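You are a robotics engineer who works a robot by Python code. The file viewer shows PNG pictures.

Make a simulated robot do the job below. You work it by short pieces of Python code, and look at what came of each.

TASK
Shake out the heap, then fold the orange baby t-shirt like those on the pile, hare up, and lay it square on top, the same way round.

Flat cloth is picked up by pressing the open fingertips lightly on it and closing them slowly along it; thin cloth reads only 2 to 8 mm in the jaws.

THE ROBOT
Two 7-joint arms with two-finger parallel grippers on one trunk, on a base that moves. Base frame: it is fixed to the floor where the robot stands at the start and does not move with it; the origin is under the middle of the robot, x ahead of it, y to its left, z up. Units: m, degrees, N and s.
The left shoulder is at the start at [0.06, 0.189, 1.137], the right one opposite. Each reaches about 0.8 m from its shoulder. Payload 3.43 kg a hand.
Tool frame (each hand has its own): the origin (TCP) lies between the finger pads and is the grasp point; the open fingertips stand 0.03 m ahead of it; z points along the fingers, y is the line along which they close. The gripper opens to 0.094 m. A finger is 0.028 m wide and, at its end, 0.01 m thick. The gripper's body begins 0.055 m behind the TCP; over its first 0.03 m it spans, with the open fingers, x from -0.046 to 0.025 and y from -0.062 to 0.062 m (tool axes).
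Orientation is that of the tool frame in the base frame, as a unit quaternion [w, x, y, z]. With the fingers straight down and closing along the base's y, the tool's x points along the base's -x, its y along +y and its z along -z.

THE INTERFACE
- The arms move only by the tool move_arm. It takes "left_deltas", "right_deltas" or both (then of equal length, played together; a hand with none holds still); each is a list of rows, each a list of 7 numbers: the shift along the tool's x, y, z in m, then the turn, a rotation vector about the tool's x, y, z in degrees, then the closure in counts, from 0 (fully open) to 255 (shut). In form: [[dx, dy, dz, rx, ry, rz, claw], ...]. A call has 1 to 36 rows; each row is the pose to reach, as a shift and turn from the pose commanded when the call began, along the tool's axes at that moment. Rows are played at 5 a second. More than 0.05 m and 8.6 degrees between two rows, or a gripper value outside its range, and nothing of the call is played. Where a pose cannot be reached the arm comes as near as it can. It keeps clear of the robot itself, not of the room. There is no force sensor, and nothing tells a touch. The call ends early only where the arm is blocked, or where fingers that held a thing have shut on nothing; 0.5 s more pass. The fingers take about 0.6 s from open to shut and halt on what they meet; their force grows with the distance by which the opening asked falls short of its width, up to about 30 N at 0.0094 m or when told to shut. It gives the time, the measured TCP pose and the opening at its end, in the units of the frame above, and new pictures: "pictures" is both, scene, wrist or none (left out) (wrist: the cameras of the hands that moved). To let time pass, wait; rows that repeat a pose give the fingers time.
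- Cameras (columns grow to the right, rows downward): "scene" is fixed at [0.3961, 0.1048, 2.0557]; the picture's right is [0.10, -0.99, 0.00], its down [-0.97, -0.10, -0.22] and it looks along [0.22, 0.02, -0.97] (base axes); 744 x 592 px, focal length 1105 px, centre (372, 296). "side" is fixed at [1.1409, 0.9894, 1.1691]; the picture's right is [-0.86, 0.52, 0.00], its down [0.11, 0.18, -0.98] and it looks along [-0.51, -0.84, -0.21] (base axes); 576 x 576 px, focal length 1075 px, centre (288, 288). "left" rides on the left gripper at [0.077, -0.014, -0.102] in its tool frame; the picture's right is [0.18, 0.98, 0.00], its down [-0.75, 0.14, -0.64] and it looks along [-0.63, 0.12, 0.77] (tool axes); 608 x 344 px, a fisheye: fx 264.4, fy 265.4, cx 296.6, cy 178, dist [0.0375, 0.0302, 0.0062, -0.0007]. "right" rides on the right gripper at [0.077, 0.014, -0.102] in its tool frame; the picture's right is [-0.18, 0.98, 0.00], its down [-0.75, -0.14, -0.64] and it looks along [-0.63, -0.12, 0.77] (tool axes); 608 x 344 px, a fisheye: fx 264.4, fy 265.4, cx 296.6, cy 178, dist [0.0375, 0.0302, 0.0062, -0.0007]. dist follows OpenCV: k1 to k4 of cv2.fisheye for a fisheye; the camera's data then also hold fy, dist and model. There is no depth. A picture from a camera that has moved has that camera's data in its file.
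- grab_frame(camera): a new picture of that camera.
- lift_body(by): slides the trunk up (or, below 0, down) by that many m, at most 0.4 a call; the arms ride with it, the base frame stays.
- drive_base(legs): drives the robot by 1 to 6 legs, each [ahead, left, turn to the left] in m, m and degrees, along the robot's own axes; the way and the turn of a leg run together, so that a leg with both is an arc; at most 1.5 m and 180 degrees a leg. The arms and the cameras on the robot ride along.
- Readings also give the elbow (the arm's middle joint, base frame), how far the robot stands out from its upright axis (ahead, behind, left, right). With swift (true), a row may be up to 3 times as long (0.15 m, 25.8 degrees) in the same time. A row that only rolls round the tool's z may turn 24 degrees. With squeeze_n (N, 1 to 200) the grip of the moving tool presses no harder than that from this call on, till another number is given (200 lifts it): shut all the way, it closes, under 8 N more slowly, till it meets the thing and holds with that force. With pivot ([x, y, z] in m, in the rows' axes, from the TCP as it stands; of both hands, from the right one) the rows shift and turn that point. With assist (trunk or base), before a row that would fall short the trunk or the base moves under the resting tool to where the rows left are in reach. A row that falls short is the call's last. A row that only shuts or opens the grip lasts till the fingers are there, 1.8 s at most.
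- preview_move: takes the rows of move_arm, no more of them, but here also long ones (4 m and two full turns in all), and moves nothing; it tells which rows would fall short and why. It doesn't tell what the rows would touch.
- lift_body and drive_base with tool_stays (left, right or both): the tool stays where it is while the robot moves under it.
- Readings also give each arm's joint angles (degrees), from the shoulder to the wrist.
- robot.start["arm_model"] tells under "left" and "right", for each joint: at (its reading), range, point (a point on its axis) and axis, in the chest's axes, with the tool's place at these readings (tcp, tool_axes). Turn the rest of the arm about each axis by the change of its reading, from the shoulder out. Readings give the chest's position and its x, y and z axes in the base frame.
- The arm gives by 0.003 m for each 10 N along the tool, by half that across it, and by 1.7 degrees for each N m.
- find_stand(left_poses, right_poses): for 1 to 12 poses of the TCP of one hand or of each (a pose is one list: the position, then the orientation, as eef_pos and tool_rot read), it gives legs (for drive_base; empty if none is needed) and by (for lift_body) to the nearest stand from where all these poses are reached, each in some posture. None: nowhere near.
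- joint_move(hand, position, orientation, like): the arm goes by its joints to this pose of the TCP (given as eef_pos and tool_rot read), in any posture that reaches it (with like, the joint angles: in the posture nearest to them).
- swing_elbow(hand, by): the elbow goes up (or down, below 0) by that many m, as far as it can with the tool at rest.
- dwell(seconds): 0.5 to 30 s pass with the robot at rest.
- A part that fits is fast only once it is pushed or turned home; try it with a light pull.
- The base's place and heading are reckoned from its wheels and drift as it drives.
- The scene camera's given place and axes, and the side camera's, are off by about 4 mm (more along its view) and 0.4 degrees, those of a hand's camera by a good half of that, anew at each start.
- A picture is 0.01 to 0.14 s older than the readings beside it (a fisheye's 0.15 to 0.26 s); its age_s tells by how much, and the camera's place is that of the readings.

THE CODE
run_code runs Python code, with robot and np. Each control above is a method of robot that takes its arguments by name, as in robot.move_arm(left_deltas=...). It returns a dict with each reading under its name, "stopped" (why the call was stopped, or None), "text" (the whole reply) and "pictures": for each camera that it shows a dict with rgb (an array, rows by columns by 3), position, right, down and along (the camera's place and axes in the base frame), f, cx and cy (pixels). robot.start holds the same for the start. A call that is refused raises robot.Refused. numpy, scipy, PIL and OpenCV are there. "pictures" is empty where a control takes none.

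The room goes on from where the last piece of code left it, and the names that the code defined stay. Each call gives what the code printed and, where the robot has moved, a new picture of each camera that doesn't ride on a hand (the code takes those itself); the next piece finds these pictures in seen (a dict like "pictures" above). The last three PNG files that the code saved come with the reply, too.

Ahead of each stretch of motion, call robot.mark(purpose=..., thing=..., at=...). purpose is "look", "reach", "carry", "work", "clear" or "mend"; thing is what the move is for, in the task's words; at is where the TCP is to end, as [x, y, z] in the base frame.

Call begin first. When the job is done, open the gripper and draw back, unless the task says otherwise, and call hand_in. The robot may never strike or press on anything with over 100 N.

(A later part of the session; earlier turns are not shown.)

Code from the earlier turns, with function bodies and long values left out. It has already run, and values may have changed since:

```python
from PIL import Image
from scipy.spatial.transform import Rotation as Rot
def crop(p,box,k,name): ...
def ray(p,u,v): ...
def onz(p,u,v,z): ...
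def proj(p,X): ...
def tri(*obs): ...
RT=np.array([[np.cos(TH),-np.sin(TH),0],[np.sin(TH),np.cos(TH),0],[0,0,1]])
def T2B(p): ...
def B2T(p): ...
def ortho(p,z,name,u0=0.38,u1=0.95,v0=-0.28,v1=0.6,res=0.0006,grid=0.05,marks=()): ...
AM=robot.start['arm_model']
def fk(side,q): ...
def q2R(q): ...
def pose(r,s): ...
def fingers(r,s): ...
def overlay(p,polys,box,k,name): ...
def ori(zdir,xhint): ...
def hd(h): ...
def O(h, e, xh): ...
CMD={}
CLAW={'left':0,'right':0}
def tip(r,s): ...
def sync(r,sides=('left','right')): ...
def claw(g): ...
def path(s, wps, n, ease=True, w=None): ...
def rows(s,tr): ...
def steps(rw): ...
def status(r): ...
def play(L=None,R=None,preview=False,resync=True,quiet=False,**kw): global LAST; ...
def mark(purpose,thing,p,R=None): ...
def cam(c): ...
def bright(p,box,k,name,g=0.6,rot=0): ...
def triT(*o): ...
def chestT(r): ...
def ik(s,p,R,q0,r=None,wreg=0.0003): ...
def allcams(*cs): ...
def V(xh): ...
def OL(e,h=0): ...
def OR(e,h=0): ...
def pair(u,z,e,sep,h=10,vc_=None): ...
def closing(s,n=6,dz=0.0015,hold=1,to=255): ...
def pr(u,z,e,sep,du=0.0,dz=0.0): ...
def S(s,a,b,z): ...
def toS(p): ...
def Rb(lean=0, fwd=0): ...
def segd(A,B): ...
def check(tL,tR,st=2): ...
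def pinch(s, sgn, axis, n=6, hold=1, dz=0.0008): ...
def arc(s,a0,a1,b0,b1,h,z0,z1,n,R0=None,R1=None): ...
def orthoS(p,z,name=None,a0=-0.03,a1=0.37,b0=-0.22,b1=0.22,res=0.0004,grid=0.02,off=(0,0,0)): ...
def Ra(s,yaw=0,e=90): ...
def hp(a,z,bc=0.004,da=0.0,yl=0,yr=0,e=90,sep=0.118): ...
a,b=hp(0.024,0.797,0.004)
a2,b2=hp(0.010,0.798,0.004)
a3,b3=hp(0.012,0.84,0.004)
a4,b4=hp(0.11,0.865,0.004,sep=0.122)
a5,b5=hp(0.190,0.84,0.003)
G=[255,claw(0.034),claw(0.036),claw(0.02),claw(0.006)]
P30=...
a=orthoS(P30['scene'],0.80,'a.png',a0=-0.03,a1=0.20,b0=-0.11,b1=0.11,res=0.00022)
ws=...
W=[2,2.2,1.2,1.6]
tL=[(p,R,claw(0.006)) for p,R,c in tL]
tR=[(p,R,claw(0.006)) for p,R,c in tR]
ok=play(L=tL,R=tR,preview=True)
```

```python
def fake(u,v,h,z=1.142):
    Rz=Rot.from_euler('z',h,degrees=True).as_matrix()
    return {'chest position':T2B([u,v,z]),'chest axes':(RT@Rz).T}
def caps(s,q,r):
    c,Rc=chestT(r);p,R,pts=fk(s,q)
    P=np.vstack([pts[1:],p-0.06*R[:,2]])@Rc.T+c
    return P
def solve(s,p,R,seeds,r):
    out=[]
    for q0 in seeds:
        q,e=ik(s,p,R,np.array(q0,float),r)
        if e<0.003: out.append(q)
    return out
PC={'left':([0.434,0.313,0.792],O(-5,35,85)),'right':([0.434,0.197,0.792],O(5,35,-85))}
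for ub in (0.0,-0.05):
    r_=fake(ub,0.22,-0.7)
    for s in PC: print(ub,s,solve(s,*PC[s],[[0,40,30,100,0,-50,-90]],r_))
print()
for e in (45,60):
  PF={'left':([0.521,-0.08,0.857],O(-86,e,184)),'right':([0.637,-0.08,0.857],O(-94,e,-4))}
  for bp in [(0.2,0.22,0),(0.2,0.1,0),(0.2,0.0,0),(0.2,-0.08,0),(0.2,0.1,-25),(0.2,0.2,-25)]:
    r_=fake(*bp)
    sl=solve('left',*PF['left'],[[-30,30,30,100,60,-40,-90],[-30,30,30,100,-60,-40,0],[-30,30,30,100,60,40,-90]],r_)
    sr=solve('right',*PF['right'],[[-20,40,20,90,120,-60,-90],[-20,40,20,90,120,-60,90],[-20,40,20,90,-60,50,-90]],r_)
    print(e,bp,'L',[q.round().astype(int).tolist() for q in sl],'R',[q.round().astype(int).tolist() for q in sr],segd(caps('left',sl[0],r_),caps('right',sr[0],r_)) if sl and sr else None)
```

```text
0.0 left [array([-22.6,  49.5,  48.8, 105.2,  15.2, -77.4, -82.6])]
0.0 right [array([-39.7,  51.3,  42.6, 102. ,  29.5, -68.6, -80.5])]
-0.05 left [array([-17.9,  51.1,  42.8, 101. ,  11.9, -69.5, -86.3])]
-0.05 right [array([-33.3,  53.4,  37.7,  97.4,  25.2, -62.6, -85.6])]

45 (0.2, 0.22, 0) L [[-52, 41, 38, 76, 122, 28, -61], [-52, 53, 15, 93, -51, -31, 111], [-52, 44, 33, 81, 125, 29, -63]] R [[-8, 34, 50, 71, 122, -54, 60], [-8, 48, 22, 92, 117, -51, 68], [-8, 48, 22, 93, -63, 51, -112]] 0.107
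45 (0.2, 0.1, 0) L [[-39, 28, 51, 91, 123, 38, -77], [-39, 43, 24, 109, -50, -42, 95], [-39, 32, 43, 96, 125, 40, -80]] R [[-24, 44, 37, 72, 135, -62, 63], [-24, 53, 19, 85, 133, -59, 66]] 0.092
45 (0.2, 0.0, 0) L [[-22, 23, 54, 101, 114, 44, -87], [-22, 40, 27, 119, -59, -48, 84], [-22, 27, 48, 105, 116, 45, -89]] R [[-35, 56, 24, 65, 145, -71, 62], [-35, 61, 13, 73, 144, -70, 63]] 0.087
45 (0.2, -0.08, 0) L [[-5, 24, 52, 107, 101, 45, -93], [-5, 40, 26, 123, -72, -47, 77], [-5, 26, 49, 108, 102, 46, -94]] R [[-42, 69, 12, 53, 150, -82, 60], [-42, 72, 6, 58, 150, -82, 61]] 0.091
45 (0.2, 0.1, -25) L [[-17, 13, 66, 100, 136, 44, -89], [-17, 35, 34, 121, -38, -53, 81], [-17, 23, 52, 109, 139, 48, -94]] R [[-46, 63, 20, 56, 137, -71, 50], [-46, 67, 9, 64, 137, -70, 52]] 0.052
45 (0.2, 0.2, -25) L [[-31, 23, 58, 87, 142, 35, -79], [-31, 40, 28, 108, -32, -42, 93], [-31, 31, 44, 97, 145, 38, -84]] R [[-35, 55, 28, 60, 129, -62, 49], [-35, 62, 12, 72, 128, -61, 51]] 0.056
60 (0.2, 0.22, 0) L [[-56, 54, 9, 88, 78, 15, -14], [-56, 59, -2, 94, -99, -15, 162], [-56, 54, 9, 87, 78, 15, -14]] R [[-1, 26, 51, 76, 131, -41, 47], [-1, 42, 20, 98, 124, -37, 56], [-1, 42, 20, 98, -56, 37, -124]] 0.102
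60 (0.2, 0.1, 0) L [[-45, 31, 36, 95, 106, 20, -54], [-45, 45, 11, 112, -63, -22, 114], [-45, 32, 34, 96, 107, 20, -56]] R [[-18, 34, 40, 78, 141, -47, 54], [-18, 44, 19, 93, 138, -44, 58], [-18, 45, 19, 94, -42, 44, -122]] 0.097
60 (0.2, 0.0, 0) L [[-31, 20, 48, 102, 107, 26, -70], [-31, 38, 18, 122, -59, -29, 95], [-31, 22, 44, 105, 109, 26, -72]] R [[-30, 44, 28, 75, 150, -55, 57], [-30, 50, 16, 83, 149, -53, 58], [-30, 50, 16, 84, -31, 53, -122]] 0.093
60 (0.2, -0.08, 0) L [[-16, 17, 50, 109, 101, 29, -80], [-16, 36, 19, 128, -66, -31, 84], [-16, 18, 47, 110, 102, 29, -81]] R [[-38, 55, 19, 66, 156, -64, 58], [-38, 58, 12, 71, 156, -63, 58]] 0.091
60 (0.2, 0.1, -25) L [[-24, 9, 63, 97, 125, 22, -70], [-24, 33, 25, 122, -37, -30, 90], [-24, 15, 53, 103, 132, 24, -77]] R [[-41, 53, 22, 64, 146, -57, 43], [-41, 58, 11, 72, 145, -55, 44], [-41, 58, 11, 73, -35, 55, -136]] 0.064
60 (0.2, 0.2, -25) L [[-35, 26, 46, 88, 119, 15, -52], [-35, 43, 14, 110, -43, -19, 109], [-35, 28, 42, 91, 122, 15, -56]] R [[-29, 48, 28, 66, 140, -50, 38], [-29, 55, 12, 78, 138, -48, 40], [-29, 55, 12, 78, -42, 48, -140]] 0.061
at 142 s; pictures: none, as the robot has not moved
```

```python
def two(c,z,yaw,eL,eR,sep=0.116,cv=4):
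    # pair of hands about centre c; yaw 0: side by side; e>90 leans the fingers back along the yaw heading
    n=hd(yaw+90);c=np.array([c[0],c[1],z])
    def R_(e,sg):
        h=yaw
        z_=hd(h)*np.cos(np.radians(e))+[0,0,-np.sin(np.radians(e))]
        z_=z_*np.cos(np.radians(cv))-sg*n*np.sin(np.radians(cv))
        return ori(z_,sg*n)
    return (c+n*sep/2,R_(eL,1),None),(c-n*sep/2,R_(eR,-1),None)
for eL,eR,cv in [(135,125,5),(135,135,5),(125,125,8),(140,120,8)]:
    ws=[two((0.58,0.2),0.99,0,90,90,cv=cv),two((0.58,0.03),1.02,45,92,92,cv=cv),two((0.579,-0.17),1.0,90,100,100,cv=cv),two((0.579,-0.185),0.965,90,105,105,cv=cv),two((0.579,-0.13),0.92,90,(eL+105)/2,(eR+105)/2,cv=cv),two((0.579,-0.08),0.86,90,eL,eR,cv=cv)]
    W=[4,6,6,2,3,3]
    tL=path('left',[w[0] for w in ws],30,w=W);tR=path('right',[w[1] for w in ws],30,w=W)
    print(eL,eR,cv);play(L=tL,R=tR,preview=True)
check(tL,tR,3)
```

```text
135 125 5
{'left_deltas': (30, (np.float64(0.0526), np.float64(6.64))), 'right_deltas': (30, (np.float64(0.053), np.float64(6.64)))}
left hand would fall short: row 16, 17, 18, 19, 20, 21, 22, 23 (row 16: joint 6 at its end (1 is at the shoulder); short by 0.005 m and 1.0 degrees; another posture of the arm reaches the last pose; with assist the robot looks for a place from which the rows are in reach)
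right hand would fall short: row 17, 18, 19, 20, 21, 22, 23 (row 17: joint 3, 6, 7 at its end (1 is at the shoulder); short by 0.017 m and 4.0 degrees; another posture of the arm reaches the last pose; with assist the robot looks for a place from which the rows are in reach)
135 135 5
{'left_deltas': (30, (np.float64(0.0526), np.float64(6.64))), 'right_deltas': (30, (np.float64(0.053), np.float64(6.64)))}
left hand would fall short: row 16, 17, 18, 19, 20, 21, 22, 23 (row 16: joint 6 at its end (1 is at the shoulder); short by 0.005 m and 1.0 degrees; another posture of the arm reaches the last pose; with assist the robot looks for a place from which the rows are in reach)
right hand would fall short: row 17, 18, 19, 20, 21, 22, 23 (row 17: joint 3, 6, 7 at its end (1 is at the shoulder); short by 0.017 m and 4.0 degrees; another posture of the arm reaches the last pose; with assist the robot looks for a place from which the rows are in reach)
125 125 8
{'left_deltas': (30, (np.float64(0.0526), np.float64(6.64))), 'right_deltas': (30, (np.float64(0.053), np.float64(6.64)))}
left hand would fall short: row 17, 18, 19, 20, 21, 22 (row 17: the arm would meet the other arm; short by 0.013 m and 2.0 degrees; another posture of the arm reaches the last pose; with assist the robot looks for a place from which the rows are in reach)
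right hand would fall short: row 13, 14, 15, 16, 17, 18, 19, 20, 21, 22, 23 (row 13: joint 6 at its end (1 is at the shoulder); short by 0.024 m and 7.0 degrees; another posture of the arm reaches the last pose; with assist the robot looks for a place from which the rows are in reach)
140 120 8
{'left_deltas': (30, (np.float64(0.0526), np.float64(6.64))), 'right_deltas': (30, (np.float64(0.053), np.float64(6.64)))}
left hand would fall short: row 17, 18, 19, 20, 21, 22 (row 17: the arm would meet the other arm; short by 0.013 m and 2.0 degrees; another posture of the arm reaches the last pose; with assist the robot looks for a place from which the rows are in reach)
right hand would fall short: row 13, 14, 15, 16, 17, 18, 19, 20, 21, 22, 23 (row 13: joint 6 at its end (1 is at the shoulder); short by 0.024 m and 7.0 degrees; another posture of the arm reaches the last pose; with assist the robot looks for a place from which the rows are in reach)
2 [-16.3  23.   28.7 103.4   7.2  24.2 -81.4] 0.0 [-22.2  24.3  27.9 101.9   6.6  24.9 -72.6] 0.0 0.12
5 [-19.1  13.   21.7 104.9  12.2  38.1 -78.6] 0.0 [-13.2  11.8  22.3 106.   12.5  38.9 -88.3] 0.0 0.124
8 [-30.6  13.3  19.1 103.2   9.2  38.8 -44.7] 0.0 [  -3.8   14.2   19.6  100.7    9.4   49.1 -114.1] 0.0 0.12
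11 [-44.6  19.6  15.8  95.    3.6  41.7  -6.6] 0.0 [   5.7   34.5  -12.2  109.5    5.    55.  -139.8] 0.005 0.124
14 [-55.2  34.3  10.2  77.2   0.4  48.3  26. ] 0.0 [  12.6   37.3  -12.3  105.1   -2.8   55.  -161.4] 0.0585 0.112
17 [-63.   62.2 -12.3  59.7  -2.4  55.   55. ] 0.0675 [  16.2   42.   -12.3   99.9  -16.7   55.  -172. ] 0.1247 0.071
20 [-64.8  71.9 -12.3  46.1  -2.3  55.   67.5] 0.0745 [  16.8   45.7  -12.3  102.   -29.1   48.6 -172. ] 0.1593 0.068
23 [-61.5  59.   -2.8  71.   10.   26.5  56.1] 0.0 [  13.4   50.1  -11.6  102.8  -29.8   46.  -170.5] 0.0 0.079
26 [-55.2  25.1  69.6  41.2  73.2  15.1  -8.5] 0.0 [   3.7   54.5   -8.3  104.1  -40.1   43.9 -149.8] 0.0 0.125
29 [-51.1  22.7  95.   19.3 100.6  21.4 -36.5] 0.0 [  -1.4   59.3   -6.5  102.   -44.9   44.4 -139.2] 0.0 0.124
at 142 s; pictures: scene, side
```

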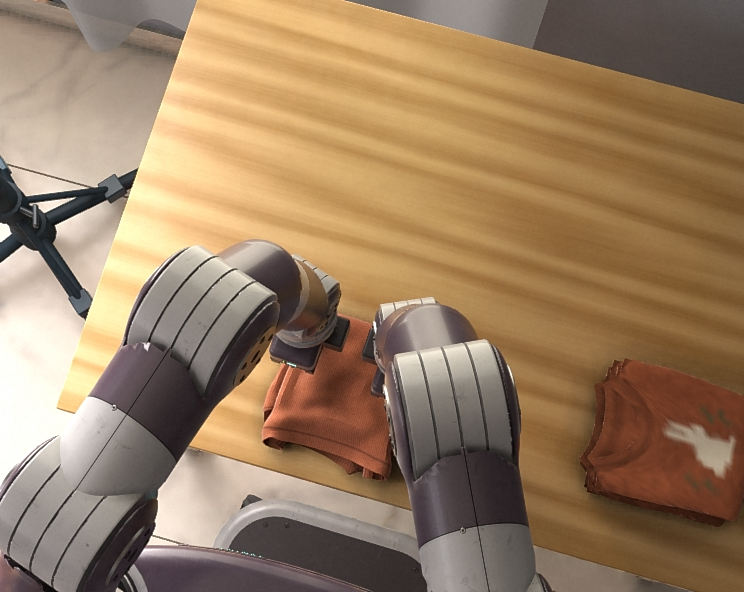

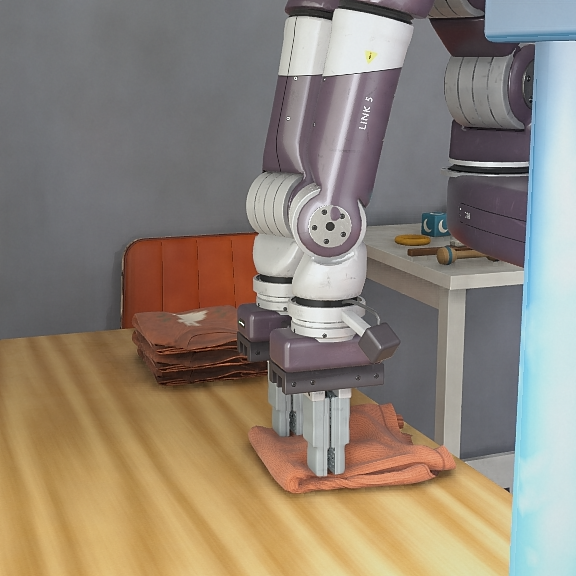

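```python
for eL,eR,cv in [(135,130,5),(130,130,5),(135,135,3)]:
    ws=[two((0.58,0.2),0.97,0,85,85,cv=cv),two((0.575,0.06),0.995,45,100,100,cv=cv),two((0.579,-0.08),1.0,75,118,118,cv=cv),two((0.579,-0.165),0.99,90,eL-5,eR-5,cv=cv),two((0.579,-0.175),0.96,90,eL-4,eR-4,cv=cv),two((0.579,-0.125),0.92,90,eL-2,eR-2,cv=cv),two((0.579,-0.08),0.86,90,eL,eR,cv=cv)]
    W=[4,6,5,3,2,3,3]
    tL=path('left',[w[0] for w in ws],32,w=W);tR=path('right',[w[1] for w in ws],32,w=W)
    print(eL,eR,cv);play(L=tL,R=tR,preview=True)
    if cv==5 and eL==135: check(tL,tR,3)
```

```text
135 130 5
{'left_deltas': (32, (np.float64(0.0479), np.float64(6.95))), 'right_deltas': (32, (np.float64(0.0483), np.float64(6.95)))}
right hand would fall short: row 13, 14, 15, 16, 17, 18, 19, 20, 21, 22 (row 13: joint 6 at its end (1 is at the shoulder); short by 0.01 m and 3.0 degrees; another posture of the arm reaches the last pose; with assist the robot looks for a place from which the rows are in reach)
1 [-16.9  30.7  32.  100.2   2.2  16.  -77.1] 0.0 [-24.9  32.5  30.5  97.9   1.3  17.9 -64.5] 0.0 0.116
4 [-20.4  13.9  24.9 107.8   5.1  28.2 -73.9] 0.0 [-18.6  13.2  25.2 108.5   5.6  27.9 -76.6] 0.0 0.121
7 [-26.9  14.5  21.4 104.9   7.9  35.  -54.1] 0.0 [-10.6  14.   21.9 104.8   5.8  39.6 -99.2] 0.0 0.117
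10 [-36.2  18.5  18.5  99.9  12.7  40.  -27.9] 0.0 [-3.700e+00  2.110e+01  1.790e+01  9.590e+01 -1.000e-01  5.270e+01
 -1.211e+02] 0.0 0.118
13 [-42.6  24.6  16.1  92.7  21.1  41.   -9.1] 0.0 [-1.000e-01  3.940e+01 -1.230e+01  1.075e+02 -1.070e+01  5.500e+01
 -1.356e+02] 0.0516 0.121
16 [-48.4  31.4  14.3  85.   31.7  36.7   4.7] 0.0 [   2.    41.3  -12.3  106.1  -25.3   55.  -144.1] 0.0855 0.109
19 [-55.1  40.7  12.2  75.2  40.5  27.6  17.5] 0.0 [   5.8   44.1  -12.3  105.5  -39.2   55.  -151.4] 0.0131 0.106
22 [-58.4  46.   15.4  68.3  52.5  18.9  15.3] 0.0 [   8.5   45.9  -10.2  107.7  -50.9   49.  -148.9] 0.0 0.097
25 [-56.7  38.3  35.7  61.2  73.1  17.4  -6.9] 0.0 [   4.6   49.9   -7.9  107.6  -54.9   48.  -139.3] 0.0 0.108
28 [-53.   28.   62.1  50.1  91.4  19.8 -28.4] 0.0 [  -2.5   55.6   -5.7  105.6  -56.2   48.7 -129.1] 0.0 0.122
31 [-50.9  27.1  73.3  42.5  99.2  21.9 -38.1] 0.0 [  -6.1   60.8   -4.5  102.5  -56.8   48.8 -123.8] 0.0 0.121
130 130 5
{'left_deltas': (32, (np.float64(0.0479), np.float64(6.95))), 'right_deltas': (32, (np.float64(0.0483), np.float64(6.95)))}
left hand would fall short: row 22 (row 22: the arm would meet the other arm; short by 0.012 m and 3.0 degrees; another posture of the arm reaches the last pose; with assist the robot looks for a place from which the rows are in reach)
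right hand would fall short: row 13, 14, 15, 16, 17, 18, 19, 20, 21, 22, 24 (row 13: joint 6 at its end (1 is at the shoulder); short by 0.01 m and 3.0 degrees; another posture of the arm reaches the last pose; with assist the robot looks for a place from which the rows are in reach)
135 135 3
{'left_deltas': (32, (np.float64(0.048), np.float64(6.95))), 'right_deltas': (32, (np.float64(0.0483), np.float64(6.95)))}
right hand would fall short: row 14, 15, 16, 17, 18, 19, 20, 21 (row 14: joint 6 at its end (1 is at the shoulder); short by 0.015 m and 5.0 degrees; another posture of the arm reaches the last pose; with assist the robot looks for a place from which the rows are in reach)
at 142 s; pictures: scene, side
```

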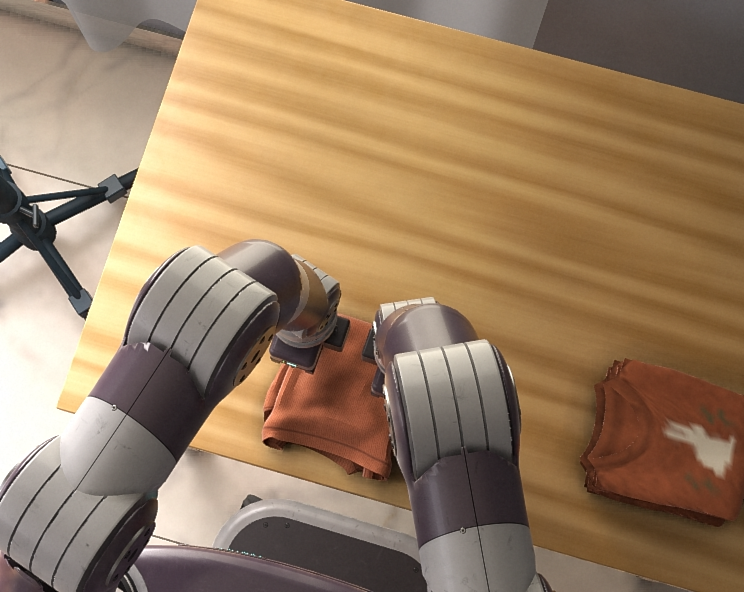

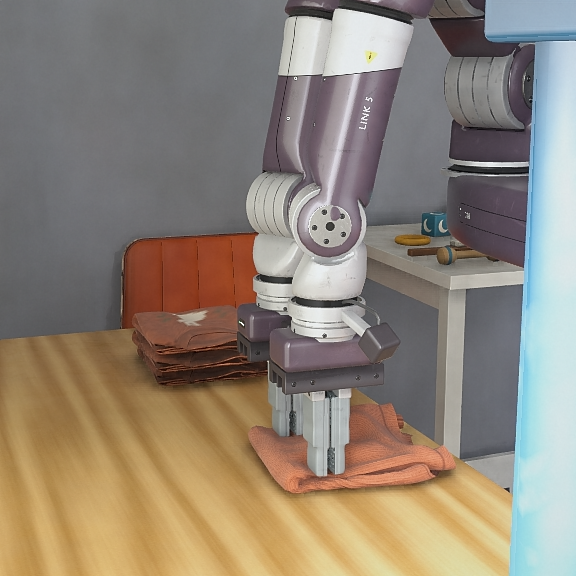

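```python
for dz,du,dv,eL,eR,cv in [(0.11,0,0,135,132,4),(0.11,0.02,0,135,132,4),(0.11,0.02,-0.04,135,132,4),(0.08,0.02,0,138,132,4)]:
    def tw(c,z,*a): return two((c[0]-du,c[1]-dv),z-dz,*a,cv=cv)
    ws=[tw((0.58,0.2),0.99,0,85,85),tw((0.575,0.06),0.995,45,100,100),tw((0.579,-0.08),1.0,75,118,118),tw((0.579,-0.165),0.99,90,eL-5,eR-5),tw((0.579,-0.175),0.96,90,eL-4,eR-4),tw((0.579,-0.125),0.92,90,eL-2,eR-2),tw((0.579,-0.08),0.86,90,eL,eR),tw((0.579,-0.0),0.87,90,eL,eR)]
    W=[4,6,5,3,2,3,3,3]
    tL=path('left',[w[0] for w in ws],35,w=W);tR=path('right',[w[1] for w in ws],35,w=W)
    print(dz,du,dv,eL,eR,cv);play(L=tL,R=tR,preview=True)
    if du==0: check(tL,tR,3)
```

```text
0.11 0 0 135 132 4
{'left_deltas': (35, (np.float64(0.0348), np.float64(7.04))), 'right_deltas': (35, (np.float64(0.0267), np.float64(7.04)))}
every row is in reach
1 [-17.   33.9  33.   98.3   1.9  13.8 -76.7] 0.0 [-24.9  35.8  31.4  96.    0.8  15.7 -64. ] 0.0 0.117
4 [-21.   24.   31.  104.    5.8  15.9 -74.4] 0.0 [-19.   23.2  31.7 104.6   6.8  15.5 -77.9] 0.0 0.12
7 [-27.6  26.2  28.2 101.3  10.9  20.9 -56.5] 0.0 [ -11.    24.5   30.4  100.8    6.3   24.6 -100.7] 0.0 0.116
10 [-36.7  30.9  24.6  96.7  18.4  26.1 -33.5] 0.0 [  -4.    31.3   26.1   92.7   -1.8   37.2 -120.3] 0.0 0.118
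13 [-42.8  36.6  21.8  89.3  30.5  28.8 -19.2] 0.0 [  -0.5   37.    22.8   86.3  -14.    46.1 -132.1] 0.0 0.12
16 [-48.5  43.   20.   80.5  45.5  27.2 -10. ] 0.0 [   1.6   40.4   21.9   83.1  -29.4   50.  -138.5] 0.0 0.121
19 [-55.2  52.2  18.5  68.1  60.9  20.9  -3.4] 0.0 [   5.6   40.4   25.    83.9  -48.6   46.8 -139.6] 0.0 0.115
22 [-58.   57.3  25.   55.5  76.2  16.6  -9.7] 0.0 [   7.8   43.    29.1   82.1  -62.3   43.9 -133.8] 0.0 0.12
25 [-55.8  51.3  46.1  44.   91.9  18.2 -27.4] 0.0 [   2.8   48.5   31.1   78.4  -63.5   45.3 -126.7] 0.0 0.12
28 [-52.3  51.8  63.7  30.4 104.7  22.  -43.4] 0.0 [  -3.9   58.9   31.4   70.8  -62.3   47.4 -120.2] 0.0 0.12
31 [-47.3  46.   77.5  27.2 110.2  26.5 -53.7] 0.0 [ -11.5   63.7   29.6   67.2  -56.3   50.6 -118.8] 0.0 0.12
34 [-42.3  36.2  87.   30.9 110.3  29.9 -58.8] 0.0 [ -17.6   63.9   27.8   66.5  -50.2   53.7 -119.5] 0.0 0.12
0.11 0.02 0 135 132 4
{'left_deltas': (35, (np.float64(0.0348), np.float64(7.04))), 'right_deltas': (35, (np.float64(0.0267), np.float64(7.04)))}
every row is in reach
0.11 0.02 -0.04 135 132 4
{'left_deltas': (35, (np.float64(0.0348), np.float64(7.04))), 'right_deltas': (35, (np.float64(0.0267), np.float64(7.04)))}
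every row is in reach
0.08 0.02 0 138 132 4
{'left_deltas': (35, (np.float64(0.0345), np.float64(7.04))), 'right_deltas': (35, (np.float64(0.0341), np.float64(7.04)))}
every row is in reach
at 142 s; pictures: scene, side
```

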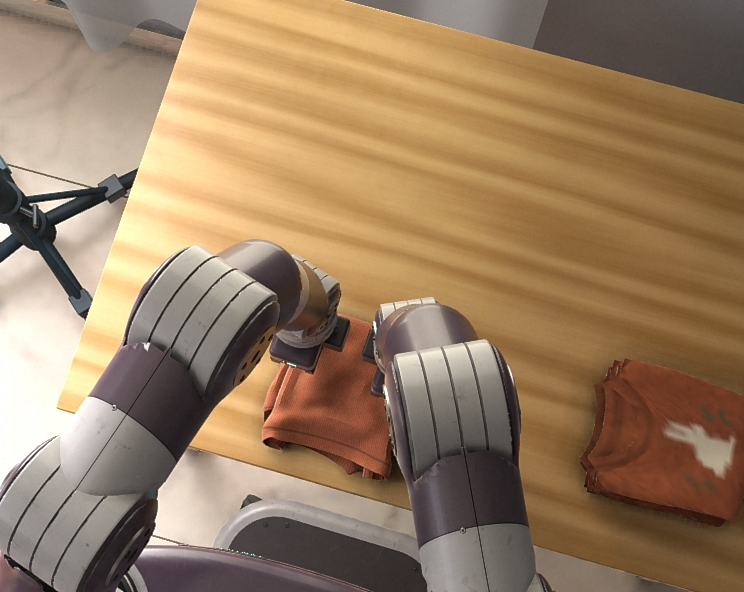

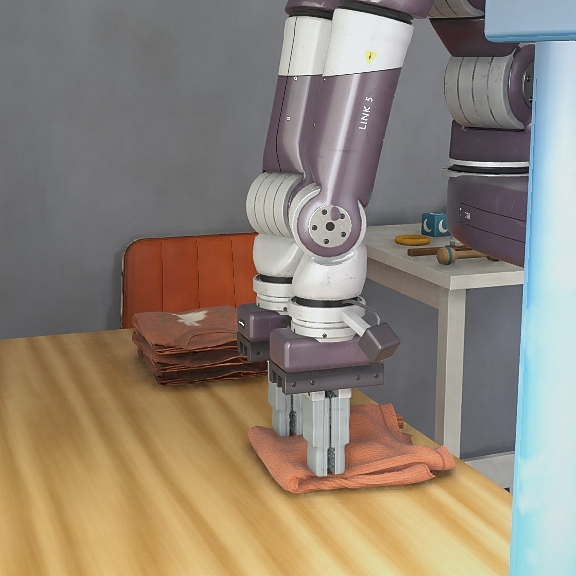

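```python
def chain(s,*segs):
    sv=CMD[s];sc_=CLAW[s];out=[]
    for f in segs:
        t=f();out+=t;CMD[s]=(np.array(t[-1][0]),t[-1][1]);CLAW[s]=t[-1][2]
    CMD[s]=sv;CLAW[s]=sc_;return out
T={}
for s,d,sg in (('left',0.074,90),('right',0.066,-90)):
    p=CMD[s][0]+[-d,0,0];p[2]=0.795
    T[s]=chain(s,lambda:path(s,[(p,V(sg),None)],9),
        lambda:path(s,[(p+[0.014,0,-0.002],None,claw(0.034))],5,ease=False),
        lambda:path(s,[(p+[0.014,0,0.075],None,claw(0.05))],6))
ok=play(L=T['left'],R=T['right'],preview=True)
if 'every row' in ok:
    mark('carry','slide the folded shirt to the table edge',T['left'][8][0])
    r=play(L=T['left'],R=T['right'])
    P32=allcams('right','side','scene','left')
    Image.fromarray(np.hstack([P32['left']['rgb'],P32['right']['rgb']])).resize((1824,516),Image.BICUBIC).save('b.png')
    crop(P32['side'],(280,340,530,520),5,'c.png')
```

```text
{'left_deltas': (20, (np.float64(0.0183), np.float64(0.49))), 'right_deltas': (20, (np.float64(0.0183), np.float64(0.49)))}
every row is in reach
left err mm [-0.6 -0.5  0.2] deg 0.5
right err mm [-0.4 -1.1  0. ] deg 0.41
left tip [0.5215 0.3036 0.8702] z [ 0.006 -0.005 -1.   ] x [ 0.004  1.    -0.005] gap 0.0492 q [-20.2, 16.6, 36.6, 112.3, 0.7, 14.0, -69.9]
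right tip [0.5224 0.1891 0.87  ] z [ 0.001  0.007 -1.   ] x [-0.001 -1.    -0.007] gap 0.0496 q [-29.5, 22.9, 30.1, 109.8, 1.1, 16.9, -62.3]
t 146.6 stopped None chest [0.182 0.222 1.139]
at 147 s; pictures: scene, side, b.png, c.png
```

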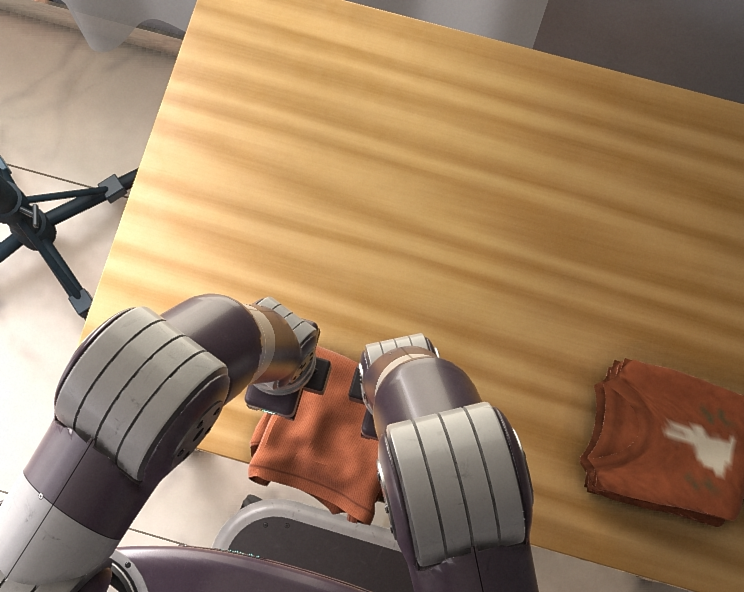

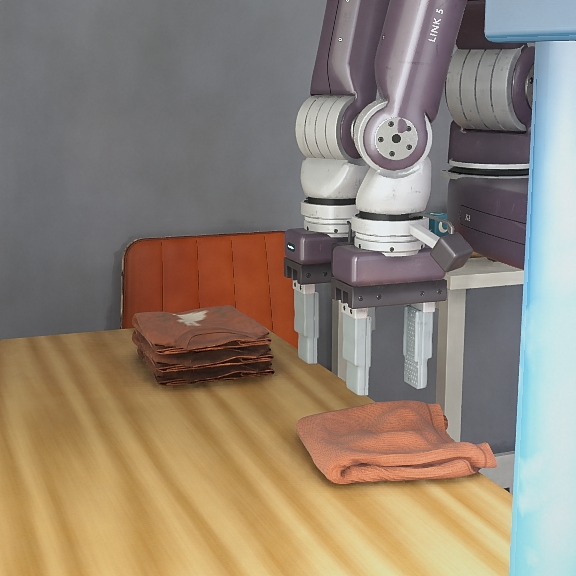

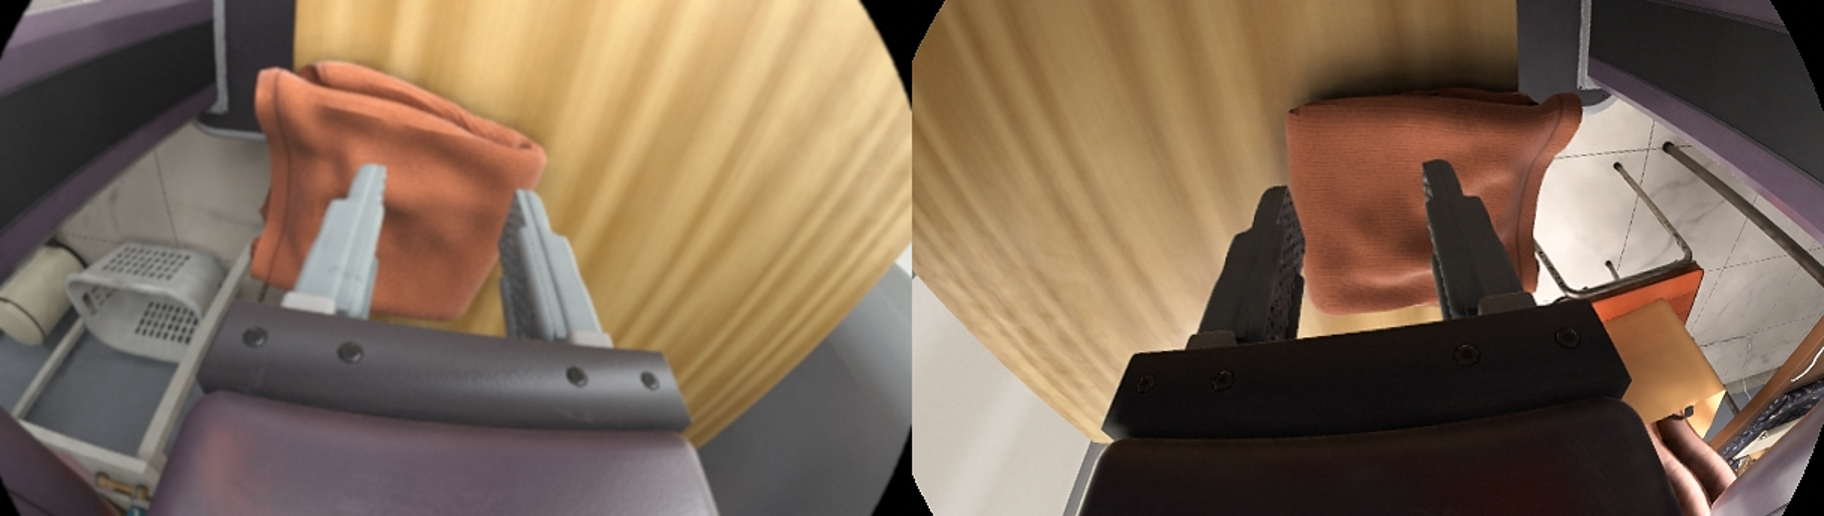

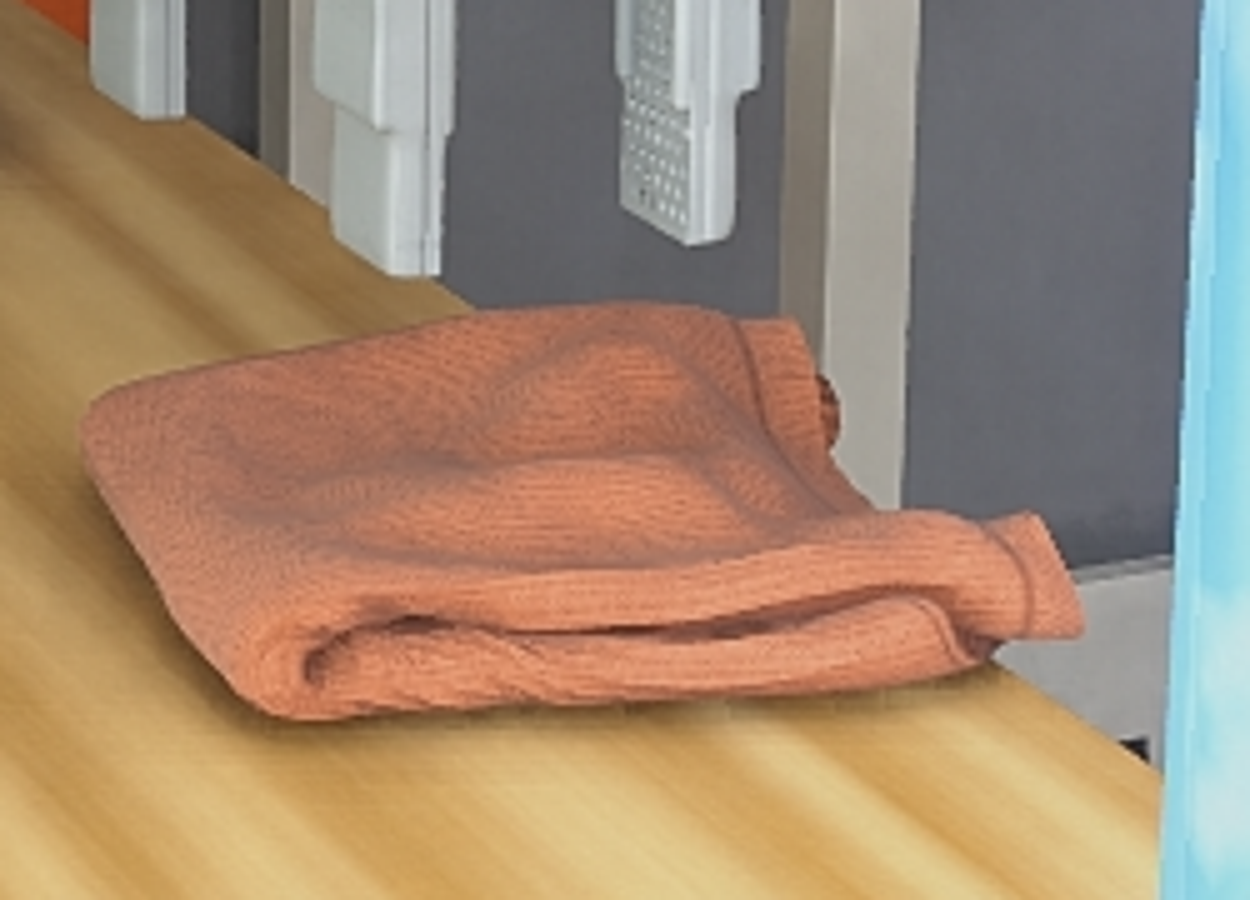

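```python
mark('reach','collar end of the folded shirt',CMD['left'][0]+[-0.2,0,0])
r=robot.drive_base(legs=[[-0.20,0.0,0.0]]);LAST=r;sync(r);status(r);print(r['robot x, y, heading'])
P33=allcams('right','side','scene','left')
ortho(P33['scene'],0.795,'a.png',0.33,0.60,0.12,0.40,0.00028,0.02)
Image.fromarray(np.hstack([P33['left']['rgb'],P33['right']['rgb']])).resize((1824,516),Image.BICUBIC).save('b.png')
overlay(P33['side'],fingers(r,'left')+fingers(r,'right'),(380,280,540,500),4.5,'c.png')
```

```text
left tip [0.3189 0.3049 0.8705] z [ 0.006 -0.005 -1.   ] x [ 0.005  1.    -0.005] gap 0.0492 q [-20.2, 16.6, 36.7, 112.3, 0.7, 14.0, -69.9]
right tip [0.3198 0.191  0.8708] z [ 0.001  0.007 -1.   ] x [-0.004 -1.    -0.007] gap 0.0496 q [-29.7, 22.8, 30.1, 109.8, 1.1, 17.0, -62.1]
t 148.6 stopped None chest [-0.02   0.224  1.14 ]
[0.0187, 0.2219, -11.1]
at 149 s; pictures: scene, side, a.png, b.png, c.png
```

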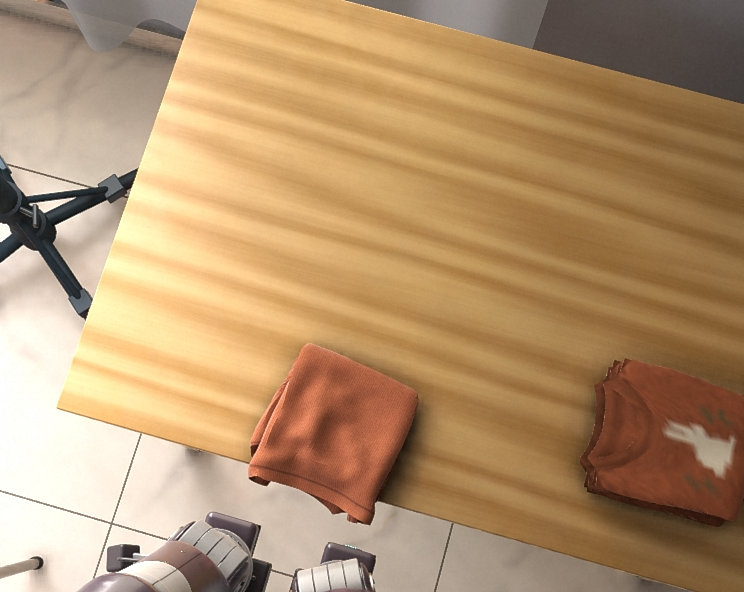

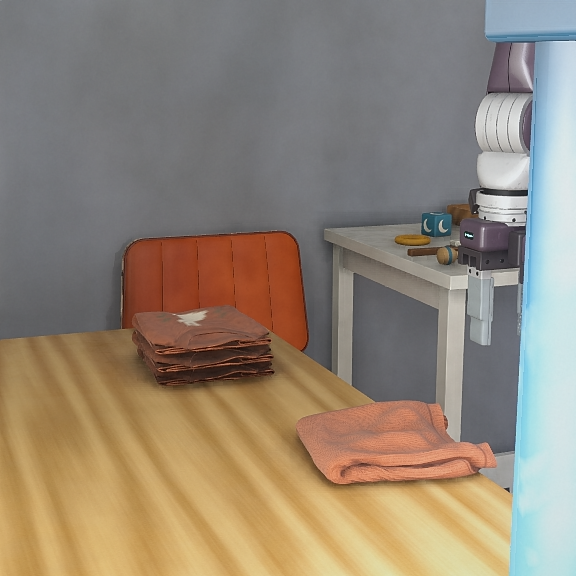

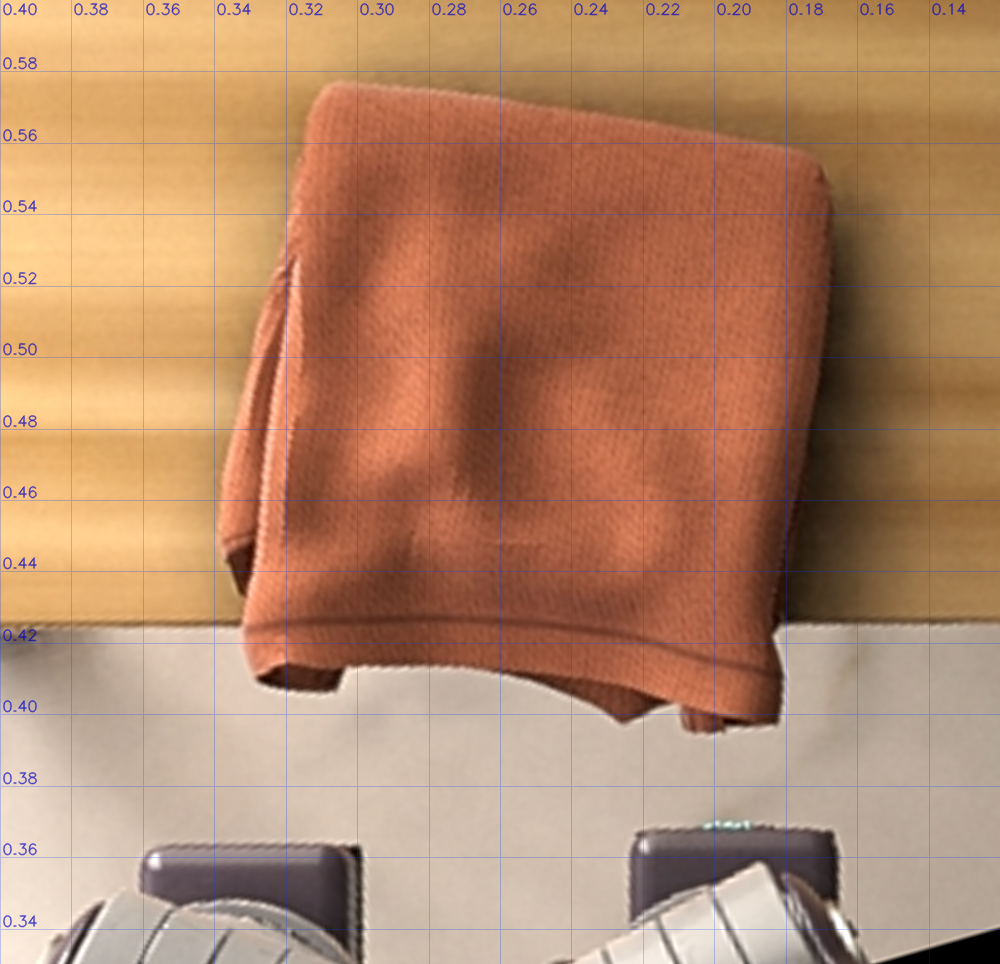

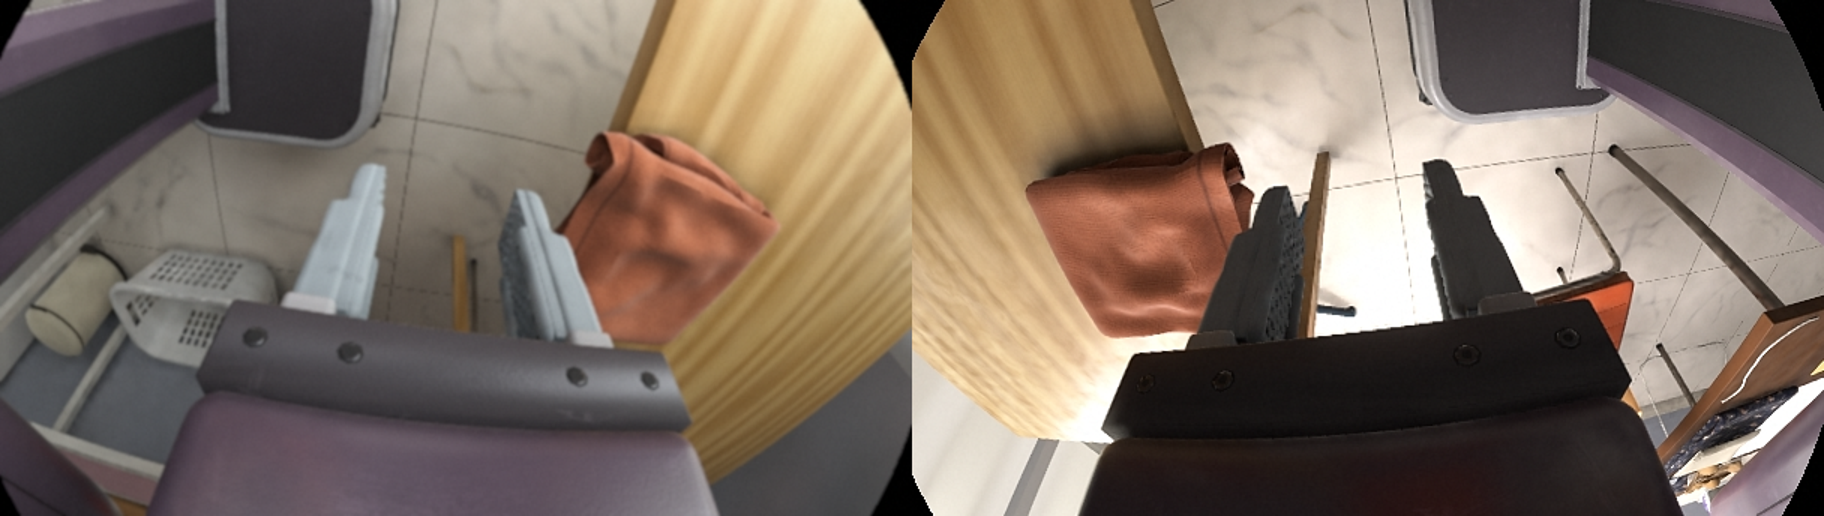

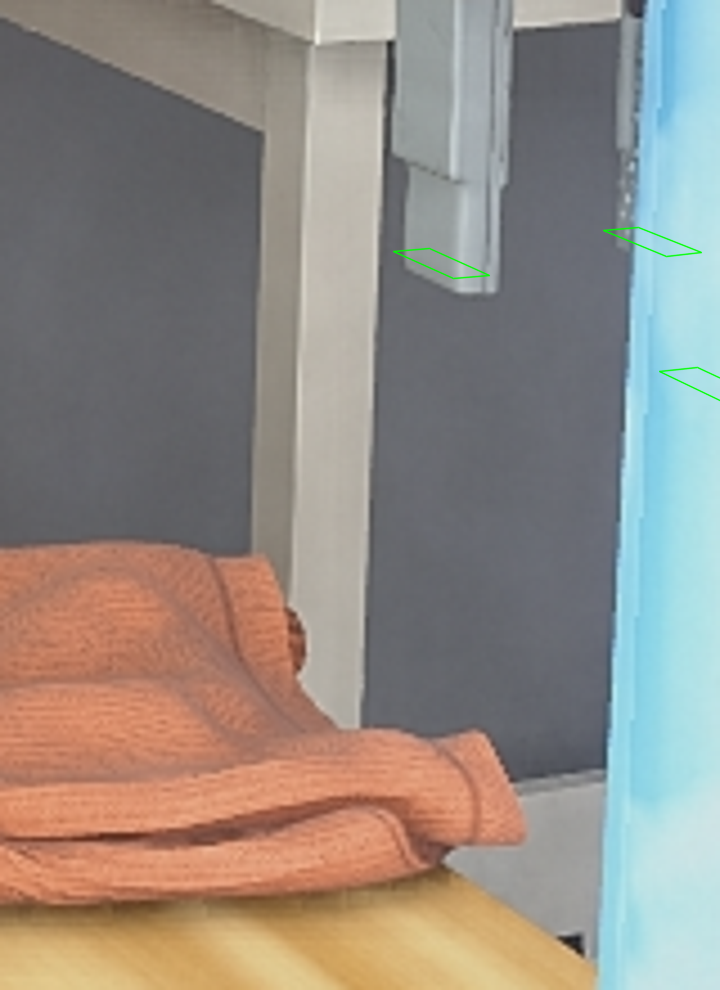

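```python
def RC(s,e,cv):
    sg=1 if s=='left' else -1
    z_=np.array([np.cos(np.radians(e)),0,-np.sin(np.radians(e))]);n=np.array([0,1.,0])
    return ori(z_*np.cos(np.radians(cv))-sg*n*np.sin(np.radians(cv)),sg*n)
def nrm(e): return np.array([np.sin(np.radians(e)),0,np.cos(np.radians(e))])
for ub,zc in [(-0.02,1.14),(-0.02,1.02),(-0.08,1.14),(-0.08,1.04),(-0.13,1.14)]:
  for e in (28,35,42):
    r_=fake(ub,0.224,-1,zc);Q={}
    for s,v in (('left',0.316),('right',0.198)):
        p=np.array([0.437,v,0.797])-nrm(e)*0.04
        Q[s]=ik(s,p,RC(s,e,7),np.array([-20,40,40,105,15,-60,-85.]),r_)
    print(ub,zc,e,Q['left'][0].round(),Q['right'][0].round(),Q['left'][1],Q['right'][1],segd(caps('left',Q['left'][0],r_)[:4],caps('right',Q['right'][0],r_)[:4]))
# floor behind the robot as the hand cameras see it
a=ortho(P33['left'],0.0,None,-0.8,0.4,-0.6,1.0,0.0025,0.2);b=ortho(P33['right'],0.0,None,-0.8,0.4,-0.6,1.0,0.0025,0.2)
Image.fromarray(np.hstack([a,b])).save('a.png')
```

```text
-0.02 1.14 28 [-20.  59.  53.  94.  12. -88. -80.] [-39.  60.  47.  91.  26. -79. -77.] 0.0 0.0 0.112
-0.02 1.14 35 [-19.  54.  51.  99.  10. -79. -80.] [-37.  55.  46.  96.  24. -71. -77.] 0.0 0.0 0.119
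-0.02 1.14 42 [-18.  49.  49. 104.   8. -70. -80.] [-35.  51.  44. 100.  21. -62. -77.] 0.0 0.0 0.13
-0.02 1.02 28 [-20.  33.  51. 117.  12. -83. -81.] [-39.  35.  46. 113.  27. -74. -79.] 0.0 0.0 0.127
-0.02 1.02 35 [-19.  29.  47. 122.  10. -72. -82.] [-37.  31.  42. 117.  25. -64. -80.] 0.0 0.0 0.141
-0.02 1.02 42 [-18.  25.  42. 125.   8. -60. -82.] [-35.  27.  38. 119.  23. -53. -81.] 0.0 0.0 0.156
-0.08 1.14 28 [-15.  61.  46.  90.   7. -78. -84.] [-31.  62.  41.  87.  20. -72. -82.] 0.0 0.0 0.146
-0.08 1.14 35 [-14.  56.  44.  94.   6. -69. -83.] [-30.  58.  40.  91.  19. -63. -82.] 0.0 0.0 0.152
-0.08 1.14 42 [-14.  52.  42.  98.   5. -59. -82.] [-28.  54.  38.  94.  17. -54. -82.] 0.0 0.0 0.159
-0.08 1.04 28 [-15.  39.  46. 107.   8. -74. -84.] [-31.  42.  42. 103.  21. -68. -84.] 0.0 0.0 0.156
-0.08 1.04 35 [-14.  35.  42. 111.   6. -64. -84.] [-30.  38.  39. 106.  20. -58. -84.] 0.0 0.0 0.165
-0.08 1.04 42 [-14.  32.  38. 113.   5. -52. -83.] [-28.  35.  35. 108.  19. -47. -84.] 0.0 0.0 0.175
-0.13 1.14 28 [-12.  63.  39.  85.   5. -70. -86.] [-26.  65.  36.  81.  17. -64. -86.] 0.0 0.0 0.167
-0.13 1.14 35 [-12.  59.  38.  89.   4. -61. -85.] [-26.  61.  35.  85.  16. -56. -85.] 0.0 0.0 0.172
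-0.13 1.14 42 [-11.  55.  36.  91.   3. -51. -84.] [-25.  57.  33.  87.  15. -46. -85.] 0.0 0.0 0.178
at 149 s; pictures: a.png
```

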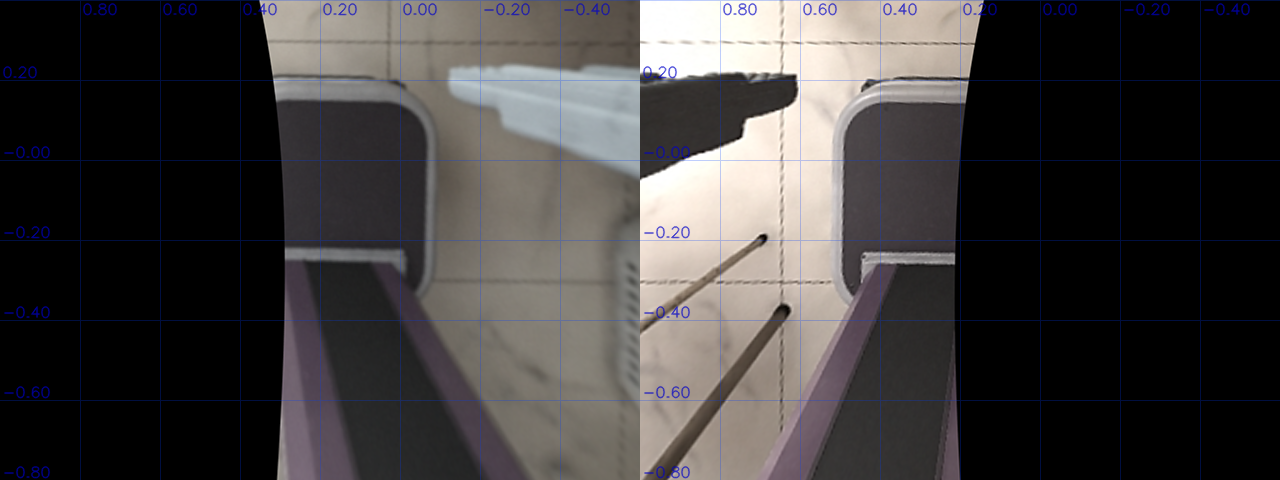

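```python
def shoulder(s,r=None):
    c,Rc=chestT(r or LAST);return c+Rc@np.array(AM[s]['point'][1])
def inplane(s,p,e,r=None):
    d=np.array(p)-shoulder(s,r);h=np.degrees(np.arctan2(d[1],d[0]))
    z_=hd(h)*np.cos(np.radians(e))+[0,0,-np.sin(np.radians(e))]
    return ori(z_,[0,1 if s=='left' else -1,0])
EC=36;CV=7
VG={'left':0.314,'right':0.196}
T={}
for s in VG:
    p0=CMD[s][0];p3=np.array([0.375,VG[s],0.803])
    pa=p0+(p3-p0)*0.2;pb=p0+(p3-p0)*0.35;pc=p0+(p3-p0)*0.5
    T[s]=path(s,[(pa,inplane(s,pa,80),claw(0.06)),(pb,inplane(s,pb,70),None),(pc,inplane(s,pc,60),claw(0.08)),(p3,RC(s,EC,CV),0)],14,w=[1,1,1,3])
ok=play(L=T['left'],R=T['right'],preview=True)
check(T['left'],T['right'],1)
```

```text
{'left_deltas': (14, (np.float64(0.0082), np.float64(5.27))), 'right_deltas': (14, (np.float64(0.0082), np.float64(5.3)))}
every row is in reach
0 [-19.9  16.6  37.2 112.4   0.7  12.4 -70.2] 0.0 [-29.6  22.9  30.5 109.9   1.1  15.5 -62.3] 0.0 0.115
1 [-19.6  16.   38.8 113.3   0.6   7.6 -70.4] 0.0 [-29.4  22.2  32.  111.    0.9  10.5 -62.5] 0.0 0.116
2 [-19.1  13.   44.6 112.6   2.7   0.7 -72.9] 0.0 [-29.1  21.3  34.6 112.6   0.5   2.4 -62.6] 0.0 0.119
3 [-18.7  12.   47.8 113.8   0.2  -8.  -71.1] 0.0 [-28.9  20.5  37.6 114.1   0.5  -6.4 -63.3] 0.0 0.121
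4 [-1.830e+01  1.150e+01  5.140e+01  1.146e+02 -1.000e-01 -1.700e+01
 -7.170e+01] 0.0 [-28.6  20.   40.8 115.1   0.  -15.5 -63.8] 0.0 0.123
5 [-1.800e+01  1.150e+01  5.520e+01  1.147e+02  1.000e-01 -2.610e+01
 -7.290e+01] 0.0 [-28.4  20.2  44.3 115.5   0.2 -24.8 -65. ] 0.0 0.125
6 [-17.6  12.2  59.3 113.9  -0.  -35.3 -73.8] 0.0 [-28.   21.   48.  115.1   0.  -34.1 -66.1] 0.0 0.128
7 [-18.8  13.7  62.6 112.2   3.3 -42.6 -75.9] 0.0 [-30.5  22.8  50.5 113.9   6.4 -41.  -69.8] 0.0 0.127
8 [-20.1  15.7  65.9 109.9   6.  -49.7 -77.2] 0.0 [-33.1  25.1  52.9 112.1  11.7 -47.7 -71.9] 0.0 0.127
9 [-21.3  18.2  69.1 106.8   8.4 -56.5 -78. ] 0.0 [-35.7  27.9  55.2 109.6  16.4 -54.2 -73.2] 0.0 0.127
10 [-22.6  21.3  72.2 103.1  10.6 -63.  -78.5] 0.0 [-38.3  31.2  57.2 106.5  20.8 -60.2 -74. ] 0.0 0.126
11 [-23.7  24.7  74.8  99.   12.6 -68.8 -78.8] 0.0 [-40.6  34.8  58.8 103.   24.8 -65.5 -74.5] 0.0 0.122
12 [-24.4  27.2  76.3  96.1  13.8 -72.3 -79. ] 0.0 [-42.   37.3  59.6 100.5  27.3 -68.6 -74.7] 0.0 0.115
13 [-24.6  28.1  76.7  95.1  14.3 -73.5 -79. ] 0.0 [-42.5  38.2  59.9  99.7  28.1 -69.6 -74.8] 0.0 0.112
at 149 s; pictures: scene, side
```

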